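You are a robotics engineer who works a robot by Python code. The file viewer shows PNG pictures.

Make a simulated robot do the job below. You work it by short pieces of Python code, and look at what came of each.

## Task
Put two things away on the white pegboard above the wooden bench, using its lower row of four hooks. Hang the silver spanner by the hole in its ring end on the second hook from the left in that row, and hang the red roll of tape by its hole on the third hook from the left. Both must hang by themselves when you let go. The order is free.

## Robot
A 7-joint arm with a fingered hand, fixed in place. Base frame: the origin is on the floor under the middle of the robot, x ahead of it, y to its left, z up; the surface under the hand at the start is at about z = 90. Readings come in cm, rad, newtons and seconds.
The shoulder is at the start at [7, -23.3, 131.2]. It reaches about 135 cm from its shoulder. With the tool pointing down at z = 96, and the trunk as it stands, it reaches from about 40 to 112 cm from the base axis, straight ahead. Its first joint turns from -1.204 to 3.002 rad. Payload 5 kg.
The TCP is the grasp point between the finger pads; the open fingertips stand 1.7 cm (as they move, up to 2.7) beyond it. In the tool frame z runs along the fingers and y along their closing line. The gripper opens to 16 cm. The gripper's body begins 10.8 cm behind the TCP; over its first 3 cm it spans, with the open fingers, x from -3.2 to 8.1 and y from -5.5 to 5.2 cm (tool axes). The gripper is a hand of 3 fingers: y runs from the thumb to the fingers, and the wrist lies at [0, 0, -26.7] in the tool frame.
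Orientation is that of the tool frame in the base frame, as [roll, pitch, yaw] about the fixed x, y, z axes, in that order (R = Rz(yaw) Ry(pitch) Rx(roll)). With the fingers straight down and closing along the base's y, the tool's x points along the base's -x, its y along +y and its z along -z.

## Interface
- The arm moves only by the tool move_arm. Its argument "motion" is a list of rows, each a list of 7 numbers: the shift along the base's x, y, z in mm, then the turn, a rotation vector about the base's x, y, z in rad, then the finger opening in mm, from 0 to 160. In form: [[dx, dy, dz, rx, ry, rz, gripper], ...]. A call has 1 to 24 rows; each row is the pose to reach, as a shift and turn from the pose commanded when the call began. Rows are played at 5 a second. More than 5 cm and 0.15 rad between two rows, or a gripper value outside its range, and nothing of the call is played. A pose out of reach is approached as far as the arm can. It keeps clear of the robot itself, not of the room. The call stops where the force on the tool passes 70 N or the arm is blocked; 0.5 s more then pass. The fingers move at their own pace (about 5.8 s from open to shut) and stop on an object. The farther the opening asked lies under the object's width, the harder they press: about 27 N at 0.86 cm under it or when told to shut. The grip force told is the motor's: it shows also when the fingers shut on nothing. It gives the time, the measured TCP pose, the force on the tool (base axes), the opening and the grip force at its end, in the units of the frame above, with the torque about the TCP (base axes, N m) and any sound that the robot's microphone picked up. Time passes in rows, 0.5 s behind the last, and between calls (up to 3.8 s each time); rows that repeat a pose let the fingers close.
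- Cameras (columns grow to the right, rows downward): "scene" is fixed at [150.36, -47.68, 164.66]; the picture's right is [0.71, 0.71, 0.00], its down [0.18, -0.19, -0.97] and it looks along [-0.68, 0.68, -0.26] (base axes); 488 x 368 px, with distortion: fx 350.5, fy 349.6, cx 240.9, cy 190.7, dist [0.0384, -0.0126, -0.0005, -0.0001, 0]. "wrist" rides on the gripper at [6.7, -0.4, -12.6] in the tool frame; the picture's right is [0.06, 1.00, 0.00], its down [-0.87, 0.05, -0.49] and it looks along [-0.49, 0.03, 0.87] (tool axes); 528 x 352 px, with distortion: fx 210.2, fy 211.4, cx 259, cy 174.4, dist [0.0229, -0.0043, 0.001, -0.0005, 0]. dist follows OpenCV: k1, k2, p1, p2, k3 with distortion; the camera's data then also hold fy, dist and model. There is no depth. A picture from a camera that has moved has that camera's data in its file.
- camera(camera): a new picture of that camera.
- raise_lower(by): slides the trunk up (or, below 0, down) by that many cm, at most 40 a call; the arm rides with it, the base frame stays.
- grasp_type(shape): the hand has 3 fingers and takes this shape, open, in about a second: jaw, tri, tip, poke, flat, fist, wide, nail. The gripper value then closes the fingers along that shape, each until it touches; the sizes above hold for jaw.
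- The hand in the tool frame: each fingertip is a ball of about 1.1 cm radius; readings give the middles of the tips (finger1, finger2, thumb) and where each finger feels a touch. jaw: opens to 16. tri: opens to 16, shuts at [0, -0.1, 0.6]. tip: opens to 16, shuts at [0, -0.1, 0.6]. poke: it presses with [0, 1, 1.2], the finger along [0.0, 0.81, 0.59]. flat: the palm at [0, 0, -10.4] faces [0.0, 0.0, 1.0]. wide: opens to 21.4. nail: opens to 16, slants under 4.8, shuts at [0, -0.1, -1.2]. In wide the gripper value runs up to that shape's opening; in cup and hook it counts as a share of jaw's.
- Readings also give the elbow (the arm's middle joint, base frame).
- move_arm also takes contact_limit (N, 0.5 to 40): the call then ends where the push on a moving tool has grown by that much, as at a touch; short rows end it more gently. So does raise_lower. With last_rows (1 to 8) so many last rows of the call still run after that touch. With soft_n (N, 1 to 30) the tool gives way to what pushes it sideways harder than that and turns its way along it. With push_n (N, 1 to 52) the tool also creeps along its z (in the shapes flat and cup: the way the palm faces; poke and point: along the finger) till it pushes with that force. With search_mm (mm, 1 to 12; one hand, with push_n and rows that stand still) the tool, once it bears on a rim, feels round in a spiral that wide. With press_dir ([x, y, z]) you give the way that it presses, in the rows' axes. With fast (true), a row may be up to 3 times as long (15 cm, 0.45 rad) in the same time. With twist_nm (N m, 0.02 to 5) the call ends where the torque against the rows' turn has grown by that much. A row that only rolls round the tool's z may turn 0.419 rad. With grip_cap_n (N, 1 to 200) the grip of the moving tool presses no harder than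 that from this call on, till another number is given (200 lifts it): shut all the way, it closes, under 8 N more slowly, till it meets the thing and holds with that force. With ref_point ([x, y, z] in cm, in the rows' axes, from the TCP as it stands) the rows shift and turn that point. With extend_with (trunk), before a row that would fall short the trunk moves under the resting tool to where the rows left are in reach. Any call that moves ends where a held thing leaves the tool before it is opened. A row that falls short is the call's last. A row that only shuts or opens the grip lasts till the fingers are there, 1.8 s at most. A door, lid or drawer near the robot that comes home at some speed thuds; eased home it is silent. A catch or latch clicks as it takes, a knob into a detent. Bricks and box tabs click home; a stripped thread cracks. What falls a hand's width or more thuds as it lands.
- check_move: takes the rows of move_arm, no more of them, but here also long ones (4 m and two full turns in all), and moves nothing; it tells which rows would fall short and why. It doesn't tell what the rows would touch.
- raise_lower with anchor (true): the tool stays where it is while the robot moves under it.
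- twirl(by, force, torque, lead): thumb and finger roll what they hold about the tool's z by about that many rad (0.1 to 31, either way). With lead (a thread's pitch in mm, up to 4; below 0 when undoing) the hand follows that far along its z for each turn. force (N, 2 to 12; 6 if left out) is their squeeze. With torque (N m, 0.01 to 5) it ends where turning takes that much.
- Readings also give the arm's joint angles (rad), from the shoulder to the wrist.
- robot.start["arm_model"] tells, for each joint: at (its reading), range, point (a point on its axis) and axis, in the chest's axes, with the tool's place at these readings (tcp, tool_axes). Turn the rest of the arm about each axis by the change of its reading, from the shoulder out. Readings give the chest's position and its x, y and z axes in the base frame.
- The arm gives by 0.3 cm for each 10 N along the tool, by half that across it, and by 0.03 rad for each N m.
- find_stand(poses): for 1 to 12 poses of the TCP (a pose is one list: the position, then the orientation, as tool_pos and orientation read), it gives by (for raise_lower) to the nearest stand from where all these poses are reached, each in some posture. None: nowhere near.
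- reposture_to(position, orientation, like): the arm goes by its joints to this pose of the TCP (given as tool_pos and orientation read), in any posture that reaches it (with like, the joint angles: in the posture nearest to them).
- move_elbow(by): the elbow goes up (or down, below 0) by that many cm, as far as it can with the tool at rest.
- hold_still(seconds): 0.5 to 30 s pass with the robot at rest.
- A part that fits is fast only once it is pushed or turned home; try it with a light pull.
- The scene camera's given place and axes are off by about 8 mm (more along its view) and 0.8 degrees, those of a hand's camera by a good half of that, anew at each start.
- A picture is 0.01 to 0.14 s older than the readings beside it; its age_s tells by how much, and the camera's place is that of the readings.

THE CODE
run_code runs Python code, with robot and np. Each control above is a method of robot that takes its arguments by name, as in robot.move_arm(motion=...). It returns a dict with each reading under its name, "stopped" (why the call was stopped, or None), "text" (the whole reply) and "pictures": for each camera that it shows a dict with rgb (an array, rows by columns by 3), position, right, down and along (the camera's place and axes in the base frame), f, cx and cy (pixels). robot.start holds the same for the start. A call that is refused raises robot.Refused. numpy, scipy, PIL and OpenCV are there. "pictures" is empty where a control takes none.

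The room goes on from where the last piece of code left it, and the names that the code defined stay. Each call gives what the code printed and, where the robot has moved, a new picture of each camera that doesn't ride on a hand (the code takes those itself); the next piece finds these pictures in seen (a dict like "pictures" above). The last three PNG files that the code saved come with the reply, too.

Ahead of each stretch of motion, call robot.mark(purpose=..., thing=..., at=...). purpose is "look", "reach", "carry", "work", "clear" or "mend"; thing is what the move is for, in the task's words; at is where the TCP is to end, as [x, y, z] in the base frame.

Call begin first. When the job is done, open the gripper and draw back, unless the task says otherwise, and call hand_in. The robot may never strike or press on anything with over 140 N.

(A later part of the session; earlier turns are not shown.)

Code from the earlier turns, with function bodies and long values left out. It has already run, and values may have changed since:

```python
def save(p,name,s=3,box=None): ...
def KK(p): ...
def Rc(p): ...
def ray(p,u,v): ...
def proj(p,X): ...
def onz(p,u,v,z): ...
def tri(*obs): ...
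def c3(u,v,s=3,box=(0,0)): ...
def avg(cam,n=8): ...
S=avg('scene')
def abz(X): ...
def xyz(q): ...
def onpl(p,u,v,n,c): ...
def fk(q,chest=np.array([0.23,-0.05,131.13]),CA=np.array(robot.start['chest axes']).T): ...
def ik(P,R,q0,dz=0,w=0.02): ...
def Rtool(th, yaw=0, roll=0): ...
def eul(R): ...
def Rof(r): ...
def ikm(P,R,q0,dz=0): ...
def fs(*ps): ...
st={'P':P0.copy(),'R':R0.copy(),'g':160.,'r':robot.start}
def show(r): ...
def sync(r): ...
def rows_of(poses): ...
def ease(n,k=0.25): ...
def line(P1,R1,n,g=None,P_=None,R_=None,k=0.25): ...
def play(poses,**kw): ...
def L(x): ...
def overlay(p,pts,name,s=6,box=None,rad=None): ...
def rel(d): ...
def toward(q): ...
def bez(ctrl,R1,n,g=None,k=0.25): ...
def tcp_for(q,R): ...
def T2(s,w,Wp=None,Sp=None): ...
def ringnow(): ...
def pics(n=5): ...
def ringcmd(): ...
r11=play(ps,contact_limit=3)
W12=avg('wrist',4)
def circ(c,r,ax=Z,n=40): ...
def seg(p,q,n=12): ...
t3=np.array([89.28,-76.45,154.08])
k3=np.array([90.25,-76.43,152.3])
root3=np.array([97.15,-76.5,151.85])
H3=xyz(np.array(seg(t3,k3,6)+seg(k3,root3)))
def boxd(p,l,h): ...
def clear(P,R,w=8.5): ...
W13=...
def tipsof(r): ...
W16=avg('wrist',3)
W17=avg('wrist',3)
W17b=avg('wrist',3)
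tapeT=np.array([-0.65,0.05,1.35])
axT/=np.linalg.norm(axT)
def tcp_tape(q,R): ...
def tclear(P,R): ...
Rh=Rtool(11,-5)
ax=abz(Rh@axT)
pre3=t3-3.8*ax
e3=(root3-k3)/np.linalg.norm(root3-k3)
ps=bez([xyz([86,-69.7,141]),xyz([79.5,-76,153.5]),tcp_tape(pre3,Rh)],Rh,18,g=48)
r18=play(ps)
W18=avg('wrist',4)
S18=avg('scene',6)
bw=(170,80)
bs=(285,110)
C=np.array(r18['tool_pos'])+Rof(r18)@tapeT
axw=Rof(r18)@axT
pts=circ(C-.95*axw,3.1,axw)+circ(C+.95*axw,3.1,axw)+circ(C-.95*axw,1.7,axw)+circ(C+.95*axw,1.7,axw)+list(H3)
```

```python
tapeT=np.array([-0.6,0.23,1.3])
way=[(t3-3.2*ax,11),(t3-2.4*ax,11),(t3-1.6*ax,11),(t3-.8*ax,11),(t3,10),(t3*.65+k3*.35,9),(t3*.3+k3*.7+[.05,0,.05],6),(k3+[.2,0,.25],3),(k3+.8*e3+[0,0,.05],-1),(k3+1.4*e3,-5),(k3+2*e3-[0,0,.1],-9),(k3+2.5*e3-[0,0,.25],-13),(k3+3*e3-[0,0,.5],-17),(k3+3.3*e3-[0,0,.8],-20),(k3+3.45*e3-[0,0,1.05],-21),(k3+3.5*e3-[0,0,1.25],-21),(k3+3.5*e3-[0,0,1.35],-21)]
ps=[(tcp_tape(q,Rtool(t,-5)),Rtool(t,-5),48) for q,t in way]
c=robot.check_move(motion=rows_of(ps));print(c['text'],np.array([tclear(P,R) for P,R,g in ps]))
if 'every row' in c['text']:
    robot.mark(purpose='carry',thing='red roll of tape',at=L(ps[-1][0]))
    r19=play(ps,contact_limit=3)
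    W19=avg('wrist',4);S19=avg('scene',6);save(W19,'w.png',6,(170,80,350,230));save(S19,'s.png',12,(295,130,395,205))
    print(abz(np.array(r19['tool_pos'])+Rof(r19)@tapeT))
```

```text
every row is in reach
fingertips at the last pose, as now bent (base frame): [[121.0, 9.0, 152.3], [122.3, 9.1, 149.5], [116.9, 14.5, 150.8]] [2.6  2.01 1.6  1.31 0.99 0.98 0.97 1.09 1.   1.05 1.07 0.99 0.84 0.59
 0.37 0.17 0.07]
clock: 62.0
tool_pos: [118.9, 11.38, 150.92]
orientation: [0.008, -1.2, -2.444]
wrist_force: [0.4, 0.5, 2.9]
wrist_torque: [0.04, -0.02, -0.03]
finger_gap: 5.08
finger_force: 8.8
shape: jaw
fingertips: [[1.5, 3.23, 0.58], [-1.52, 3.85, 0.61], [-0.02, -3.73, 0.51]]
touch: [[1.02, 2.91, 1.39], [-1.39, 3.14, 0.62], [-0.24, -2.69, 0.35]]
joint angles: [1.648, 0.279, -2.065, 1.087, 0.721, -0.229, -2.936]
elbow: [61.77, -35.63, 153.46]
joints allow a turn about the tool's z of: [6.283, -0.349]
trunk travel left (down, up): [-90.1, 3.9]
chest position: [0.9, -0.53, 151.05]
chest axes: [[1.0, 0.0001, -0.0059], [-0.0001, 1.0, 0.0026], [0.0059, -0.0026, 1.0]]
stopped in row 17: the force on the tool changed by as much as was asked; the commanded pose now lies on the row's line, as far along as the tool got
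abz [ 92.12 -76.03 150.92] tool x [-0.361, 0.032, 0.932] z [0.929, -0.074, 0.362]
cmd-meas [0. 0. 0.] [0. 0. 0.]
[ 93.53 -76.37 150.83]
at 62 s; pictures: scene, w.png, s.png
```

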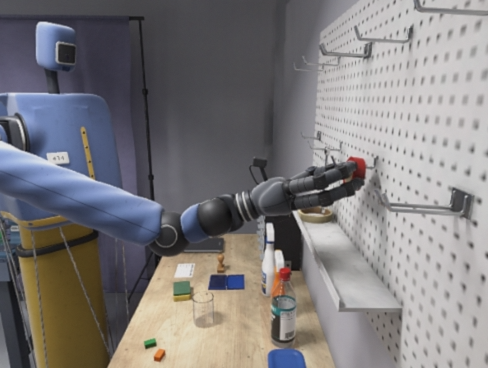

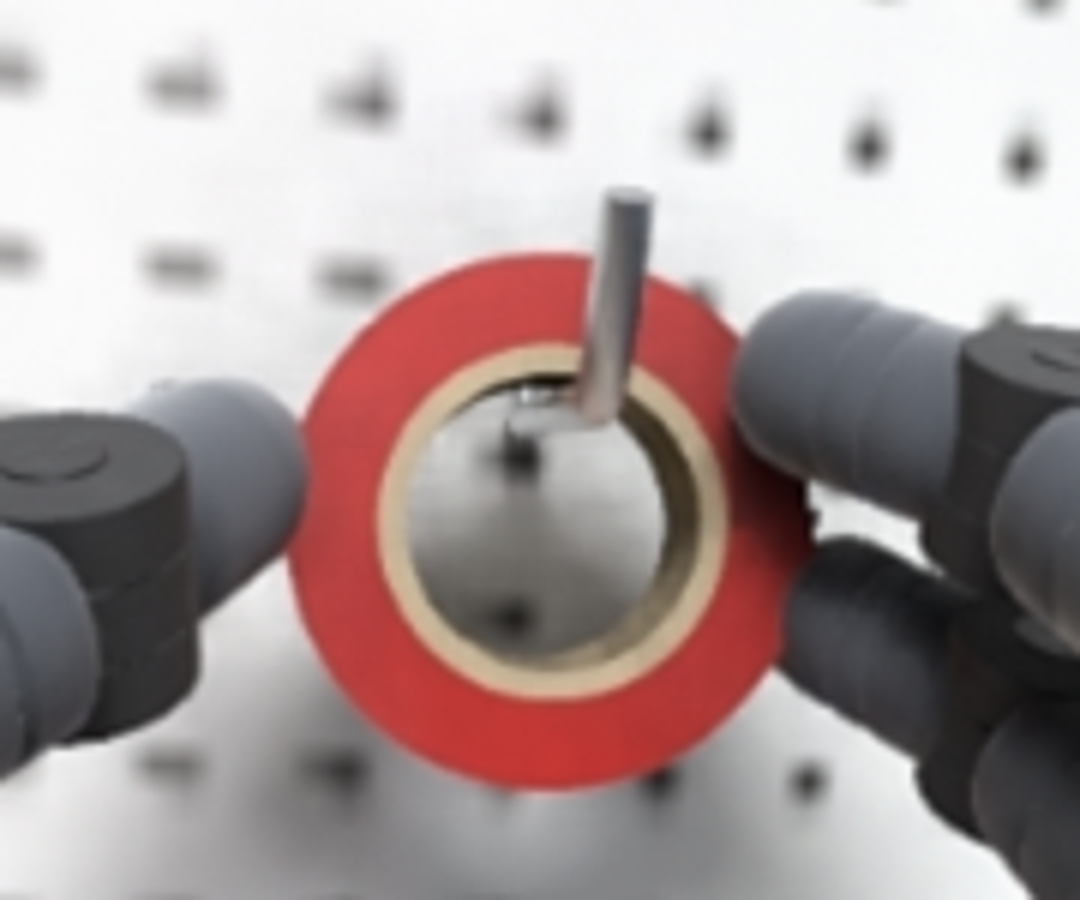

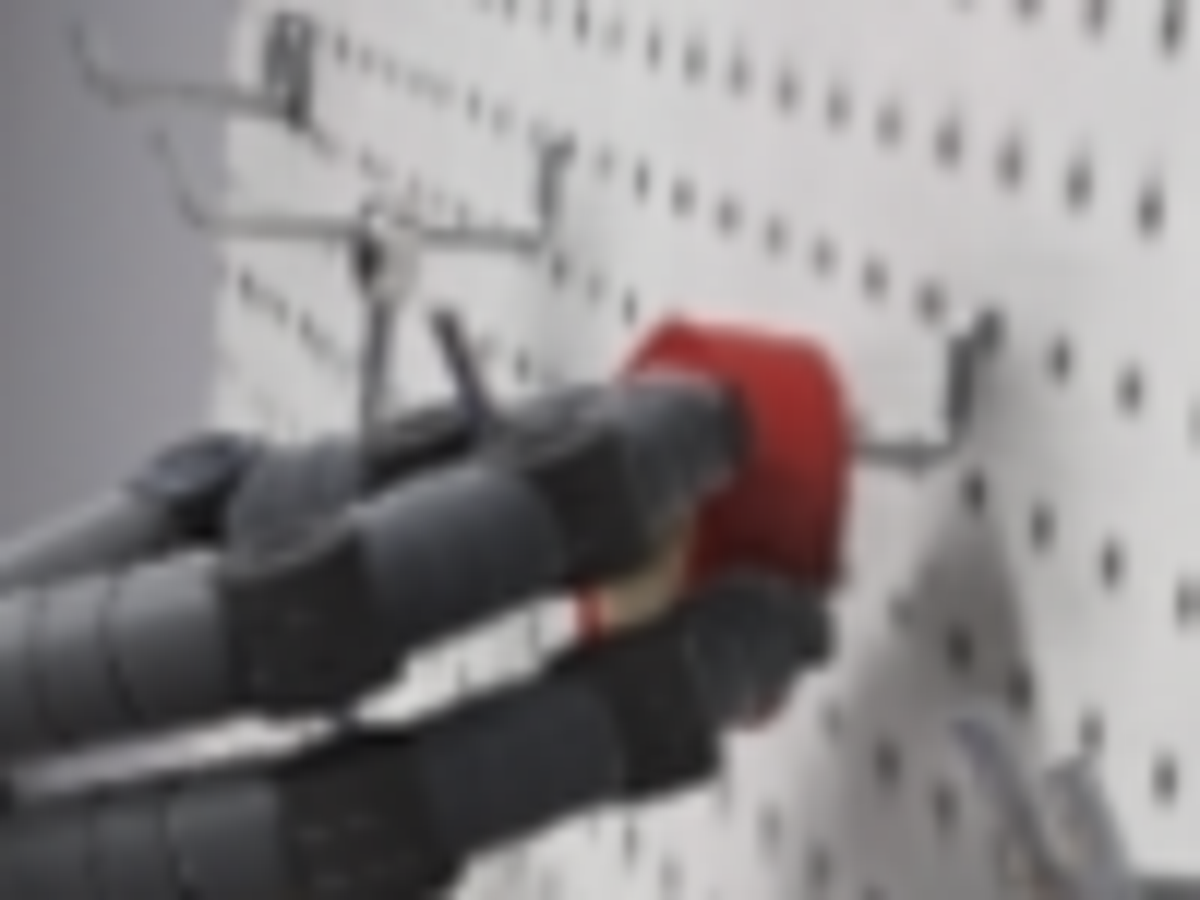

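```python
Pe=rel([-20,0.5,0])
ps=[(st['P'],st['R'],100)]*5+line(Pe,Rtool(-12,-5),11,g=100,k=0.4)
c=robot.check_move(motion=rows_of(ps));print(c['text'])
if 'every row' in c['text']:
    robot.mark(purpose='clear',thing='red roll of tape',at=L(Pe))
    r20=play(ps)
    W20=avg('wrist',4);S20=avg('scene',6);save(W20,'w.png',3);save(S20,'s.png',8,(280,120,410,250))
```

```text
every row is in reach
fingertips at the last pose, as now bent (base frame): [[106.7, -4.7, 152.5], [107.6, -4.8, 149.5], [102.4, 0.7, 151.0]]
clock: 66.7
tool_pos: [104.32, -2.33, 150.87]
orientation: [-0.013, -1.361, -2.438]
wrist_force: [-0.3, 0.8, 1.1]
wrist_torque: [-0.03, 0.01, 0.03]
finger_gap: 9.72
finger_force: 0.0
shape: jaw
fingertips: [[1.45, 6.0, 0.57], [-1.49, 5.99, 0.55], [-0.09, -6.11, 0.49]]
joint angles: [1.854, 0.648, -2.176, 1.677, 0.614, -0.335, -3.026]
elbow: [52.48, -54.75, 162.06]
joints allow a turn about the tool's z of: [6.283, -0.175]
trunk travel left (down, up): [-90.1, 3.9]
chest position: [0.85, -0.59, 151.14]
chest axes: [[1.0, -0.0001, -0.0052], [0.0001, 1.0, 0.0039], [0.0052, -0.0039, 1.0]]
abz [ 72.12 -75.41 150.87] tool x [-0.208, 0.017, 0.978] z [0.974, -0.093, 0.208]
cmd-meas [ 0.   -0.12  0.05] [-0.15  0.03  0.42]
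at 67 s; pictures: scene, w.png, s.png
```

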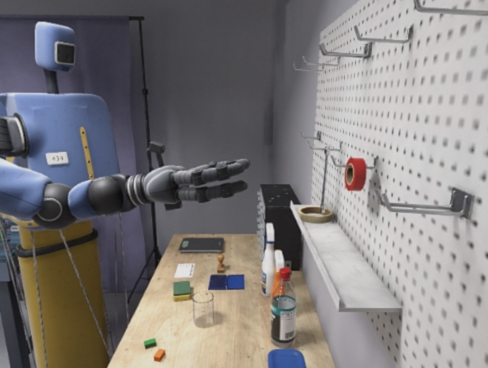

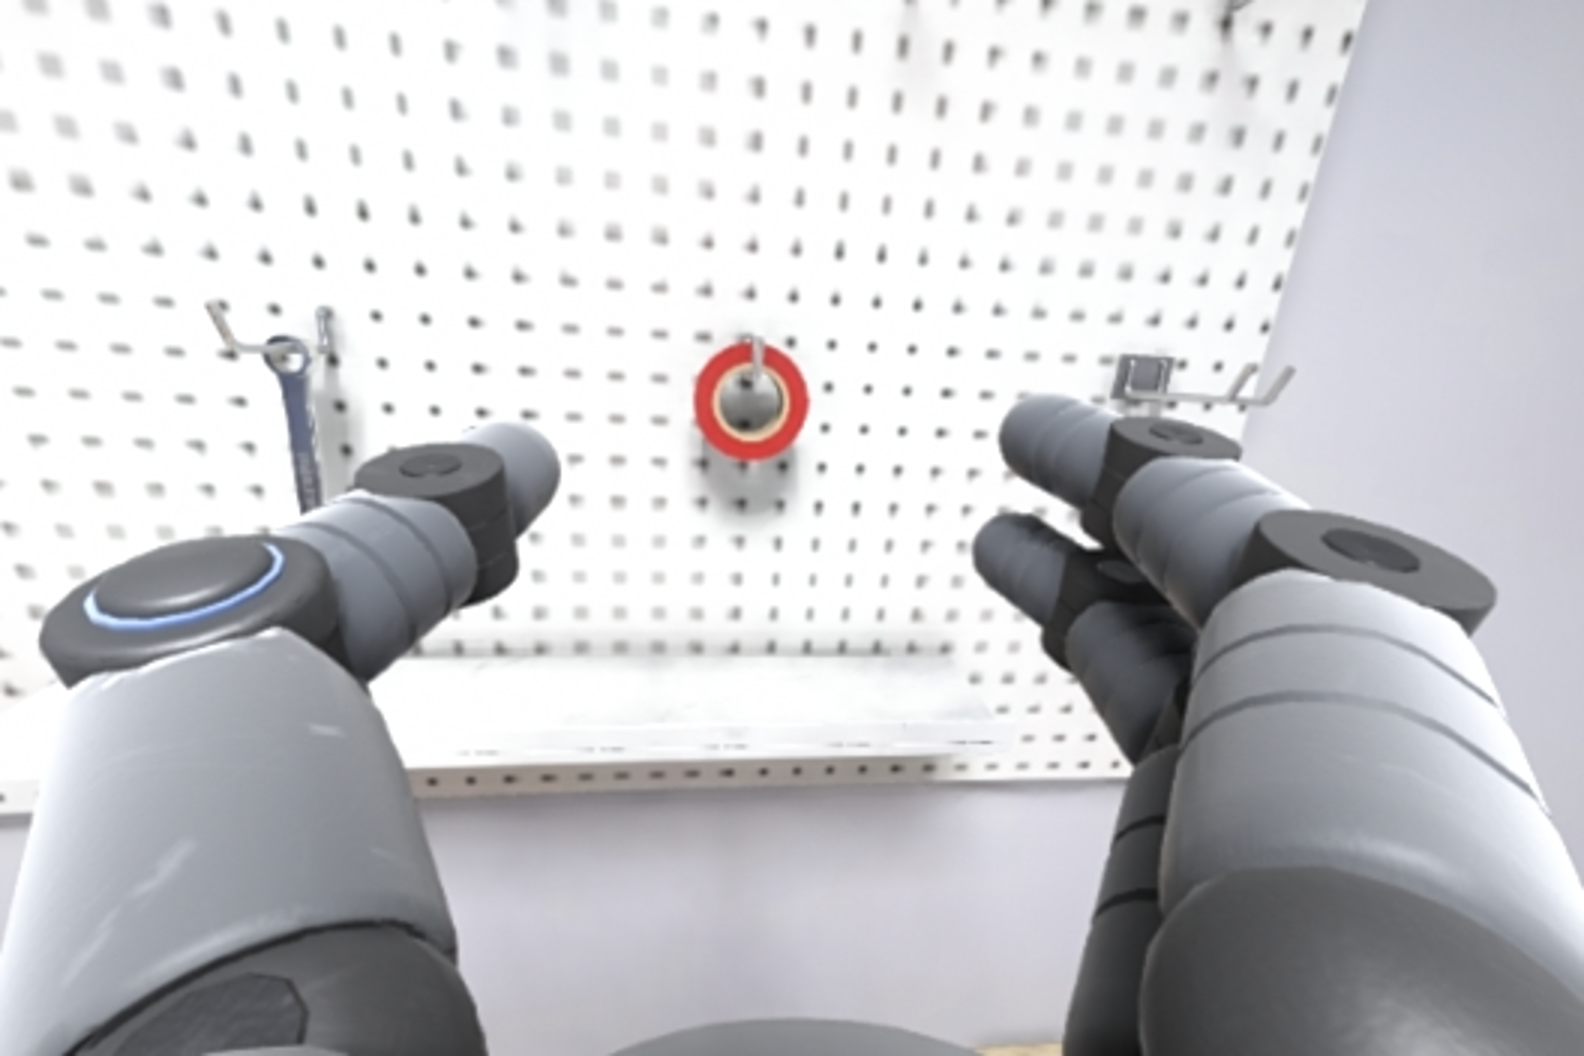

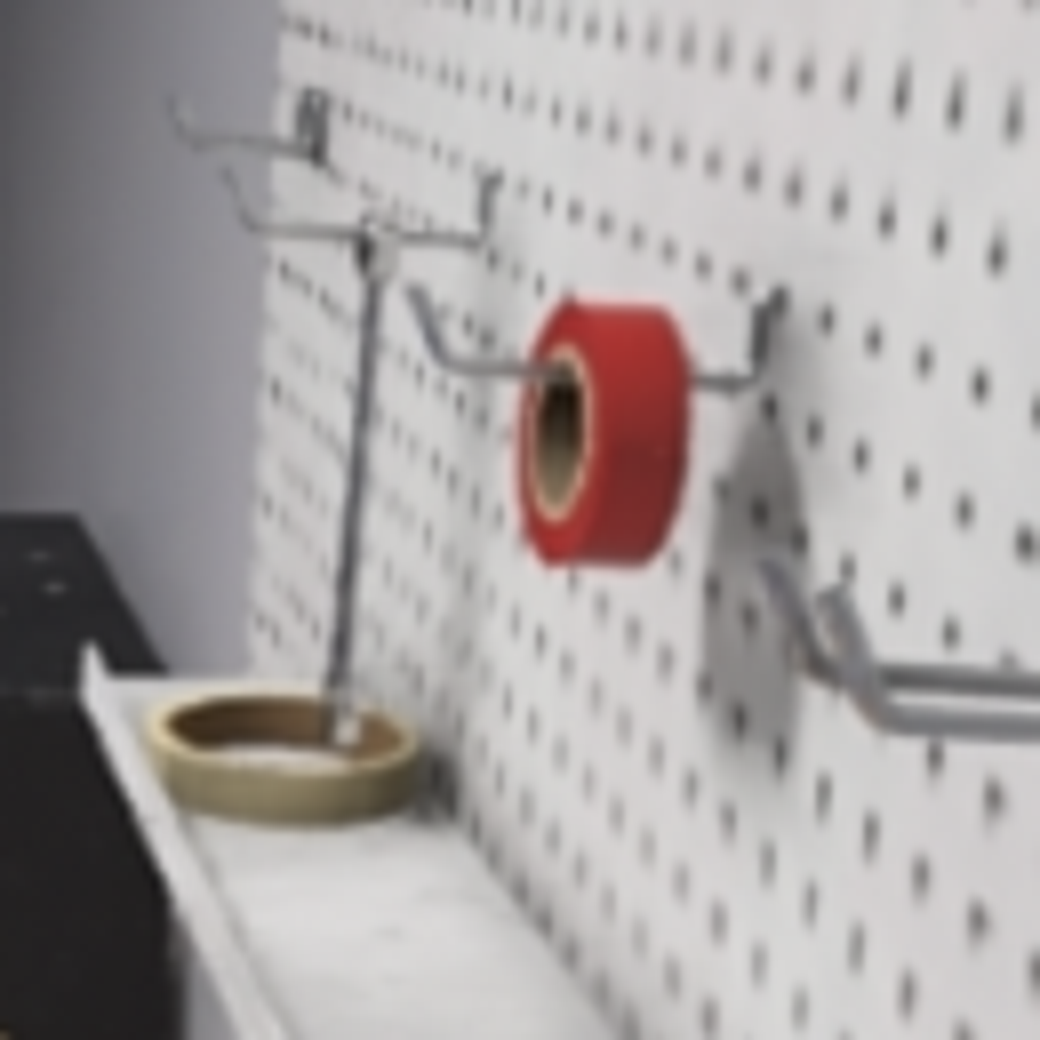

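```python
print('spanner end',*T2(c3(347,742,8,(280,120)),c3(170,403),W13,S20))
print('tan top',*T2(c3(283,730,8,(280,120)),c3(623,606),W12,S20))
Sf=avg('scene',6)
save(np.hstack([S['rgb'][130:368,100:420],Sf['rgb'][130:368,100:420]]),'s.png',3)
save(W13,'w.png',10,(0,85,100,185))
```

```text
spanner end [ 93.97 -54.6  135.71] [0.09, 0.09]
tan top [ 92.69 -50.02 134.43] [0.22, 0.22]
at 67 s; pictures: s.png, w.png
```

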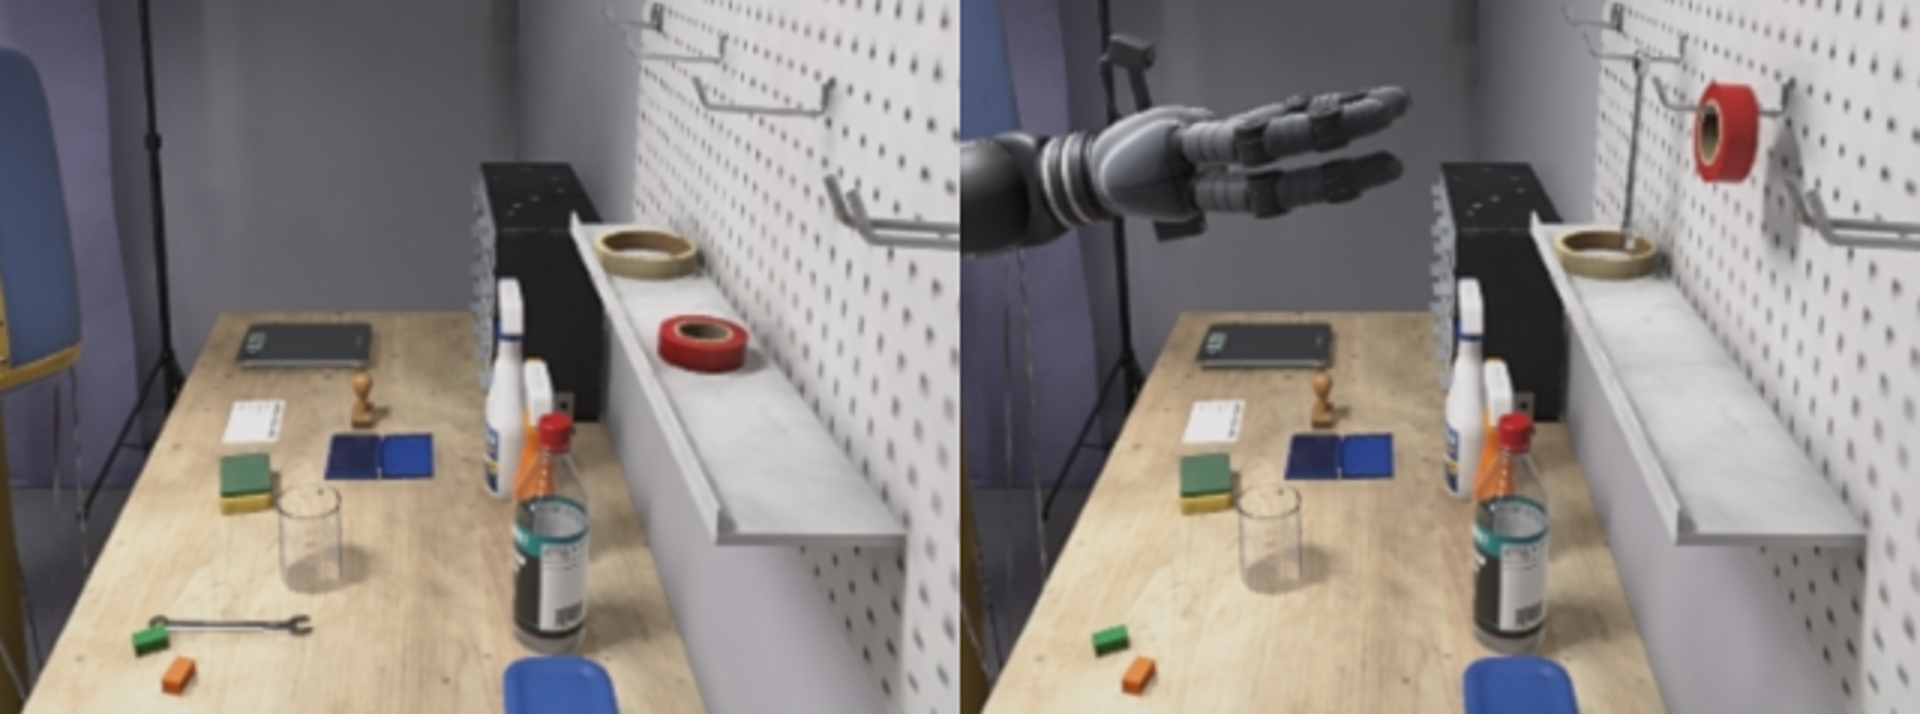

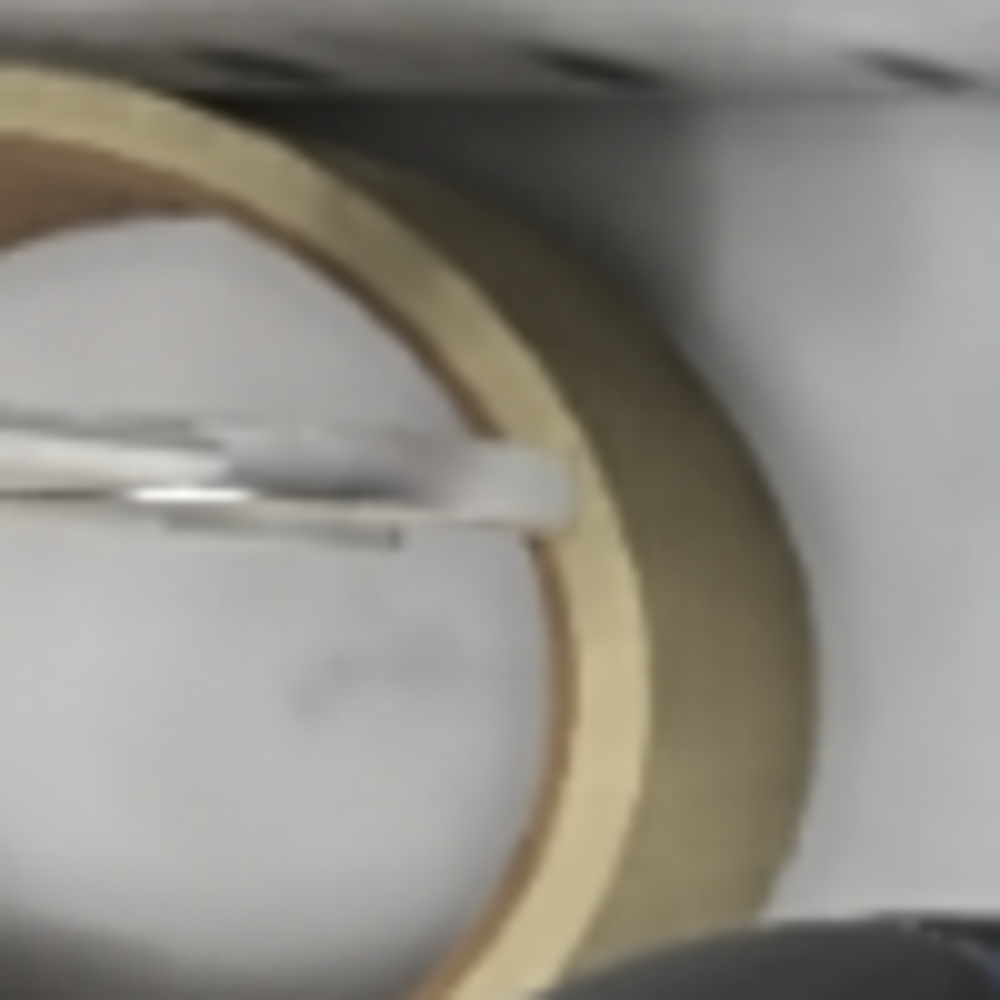

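Request:
hand_in()

```text
Handed in.
```

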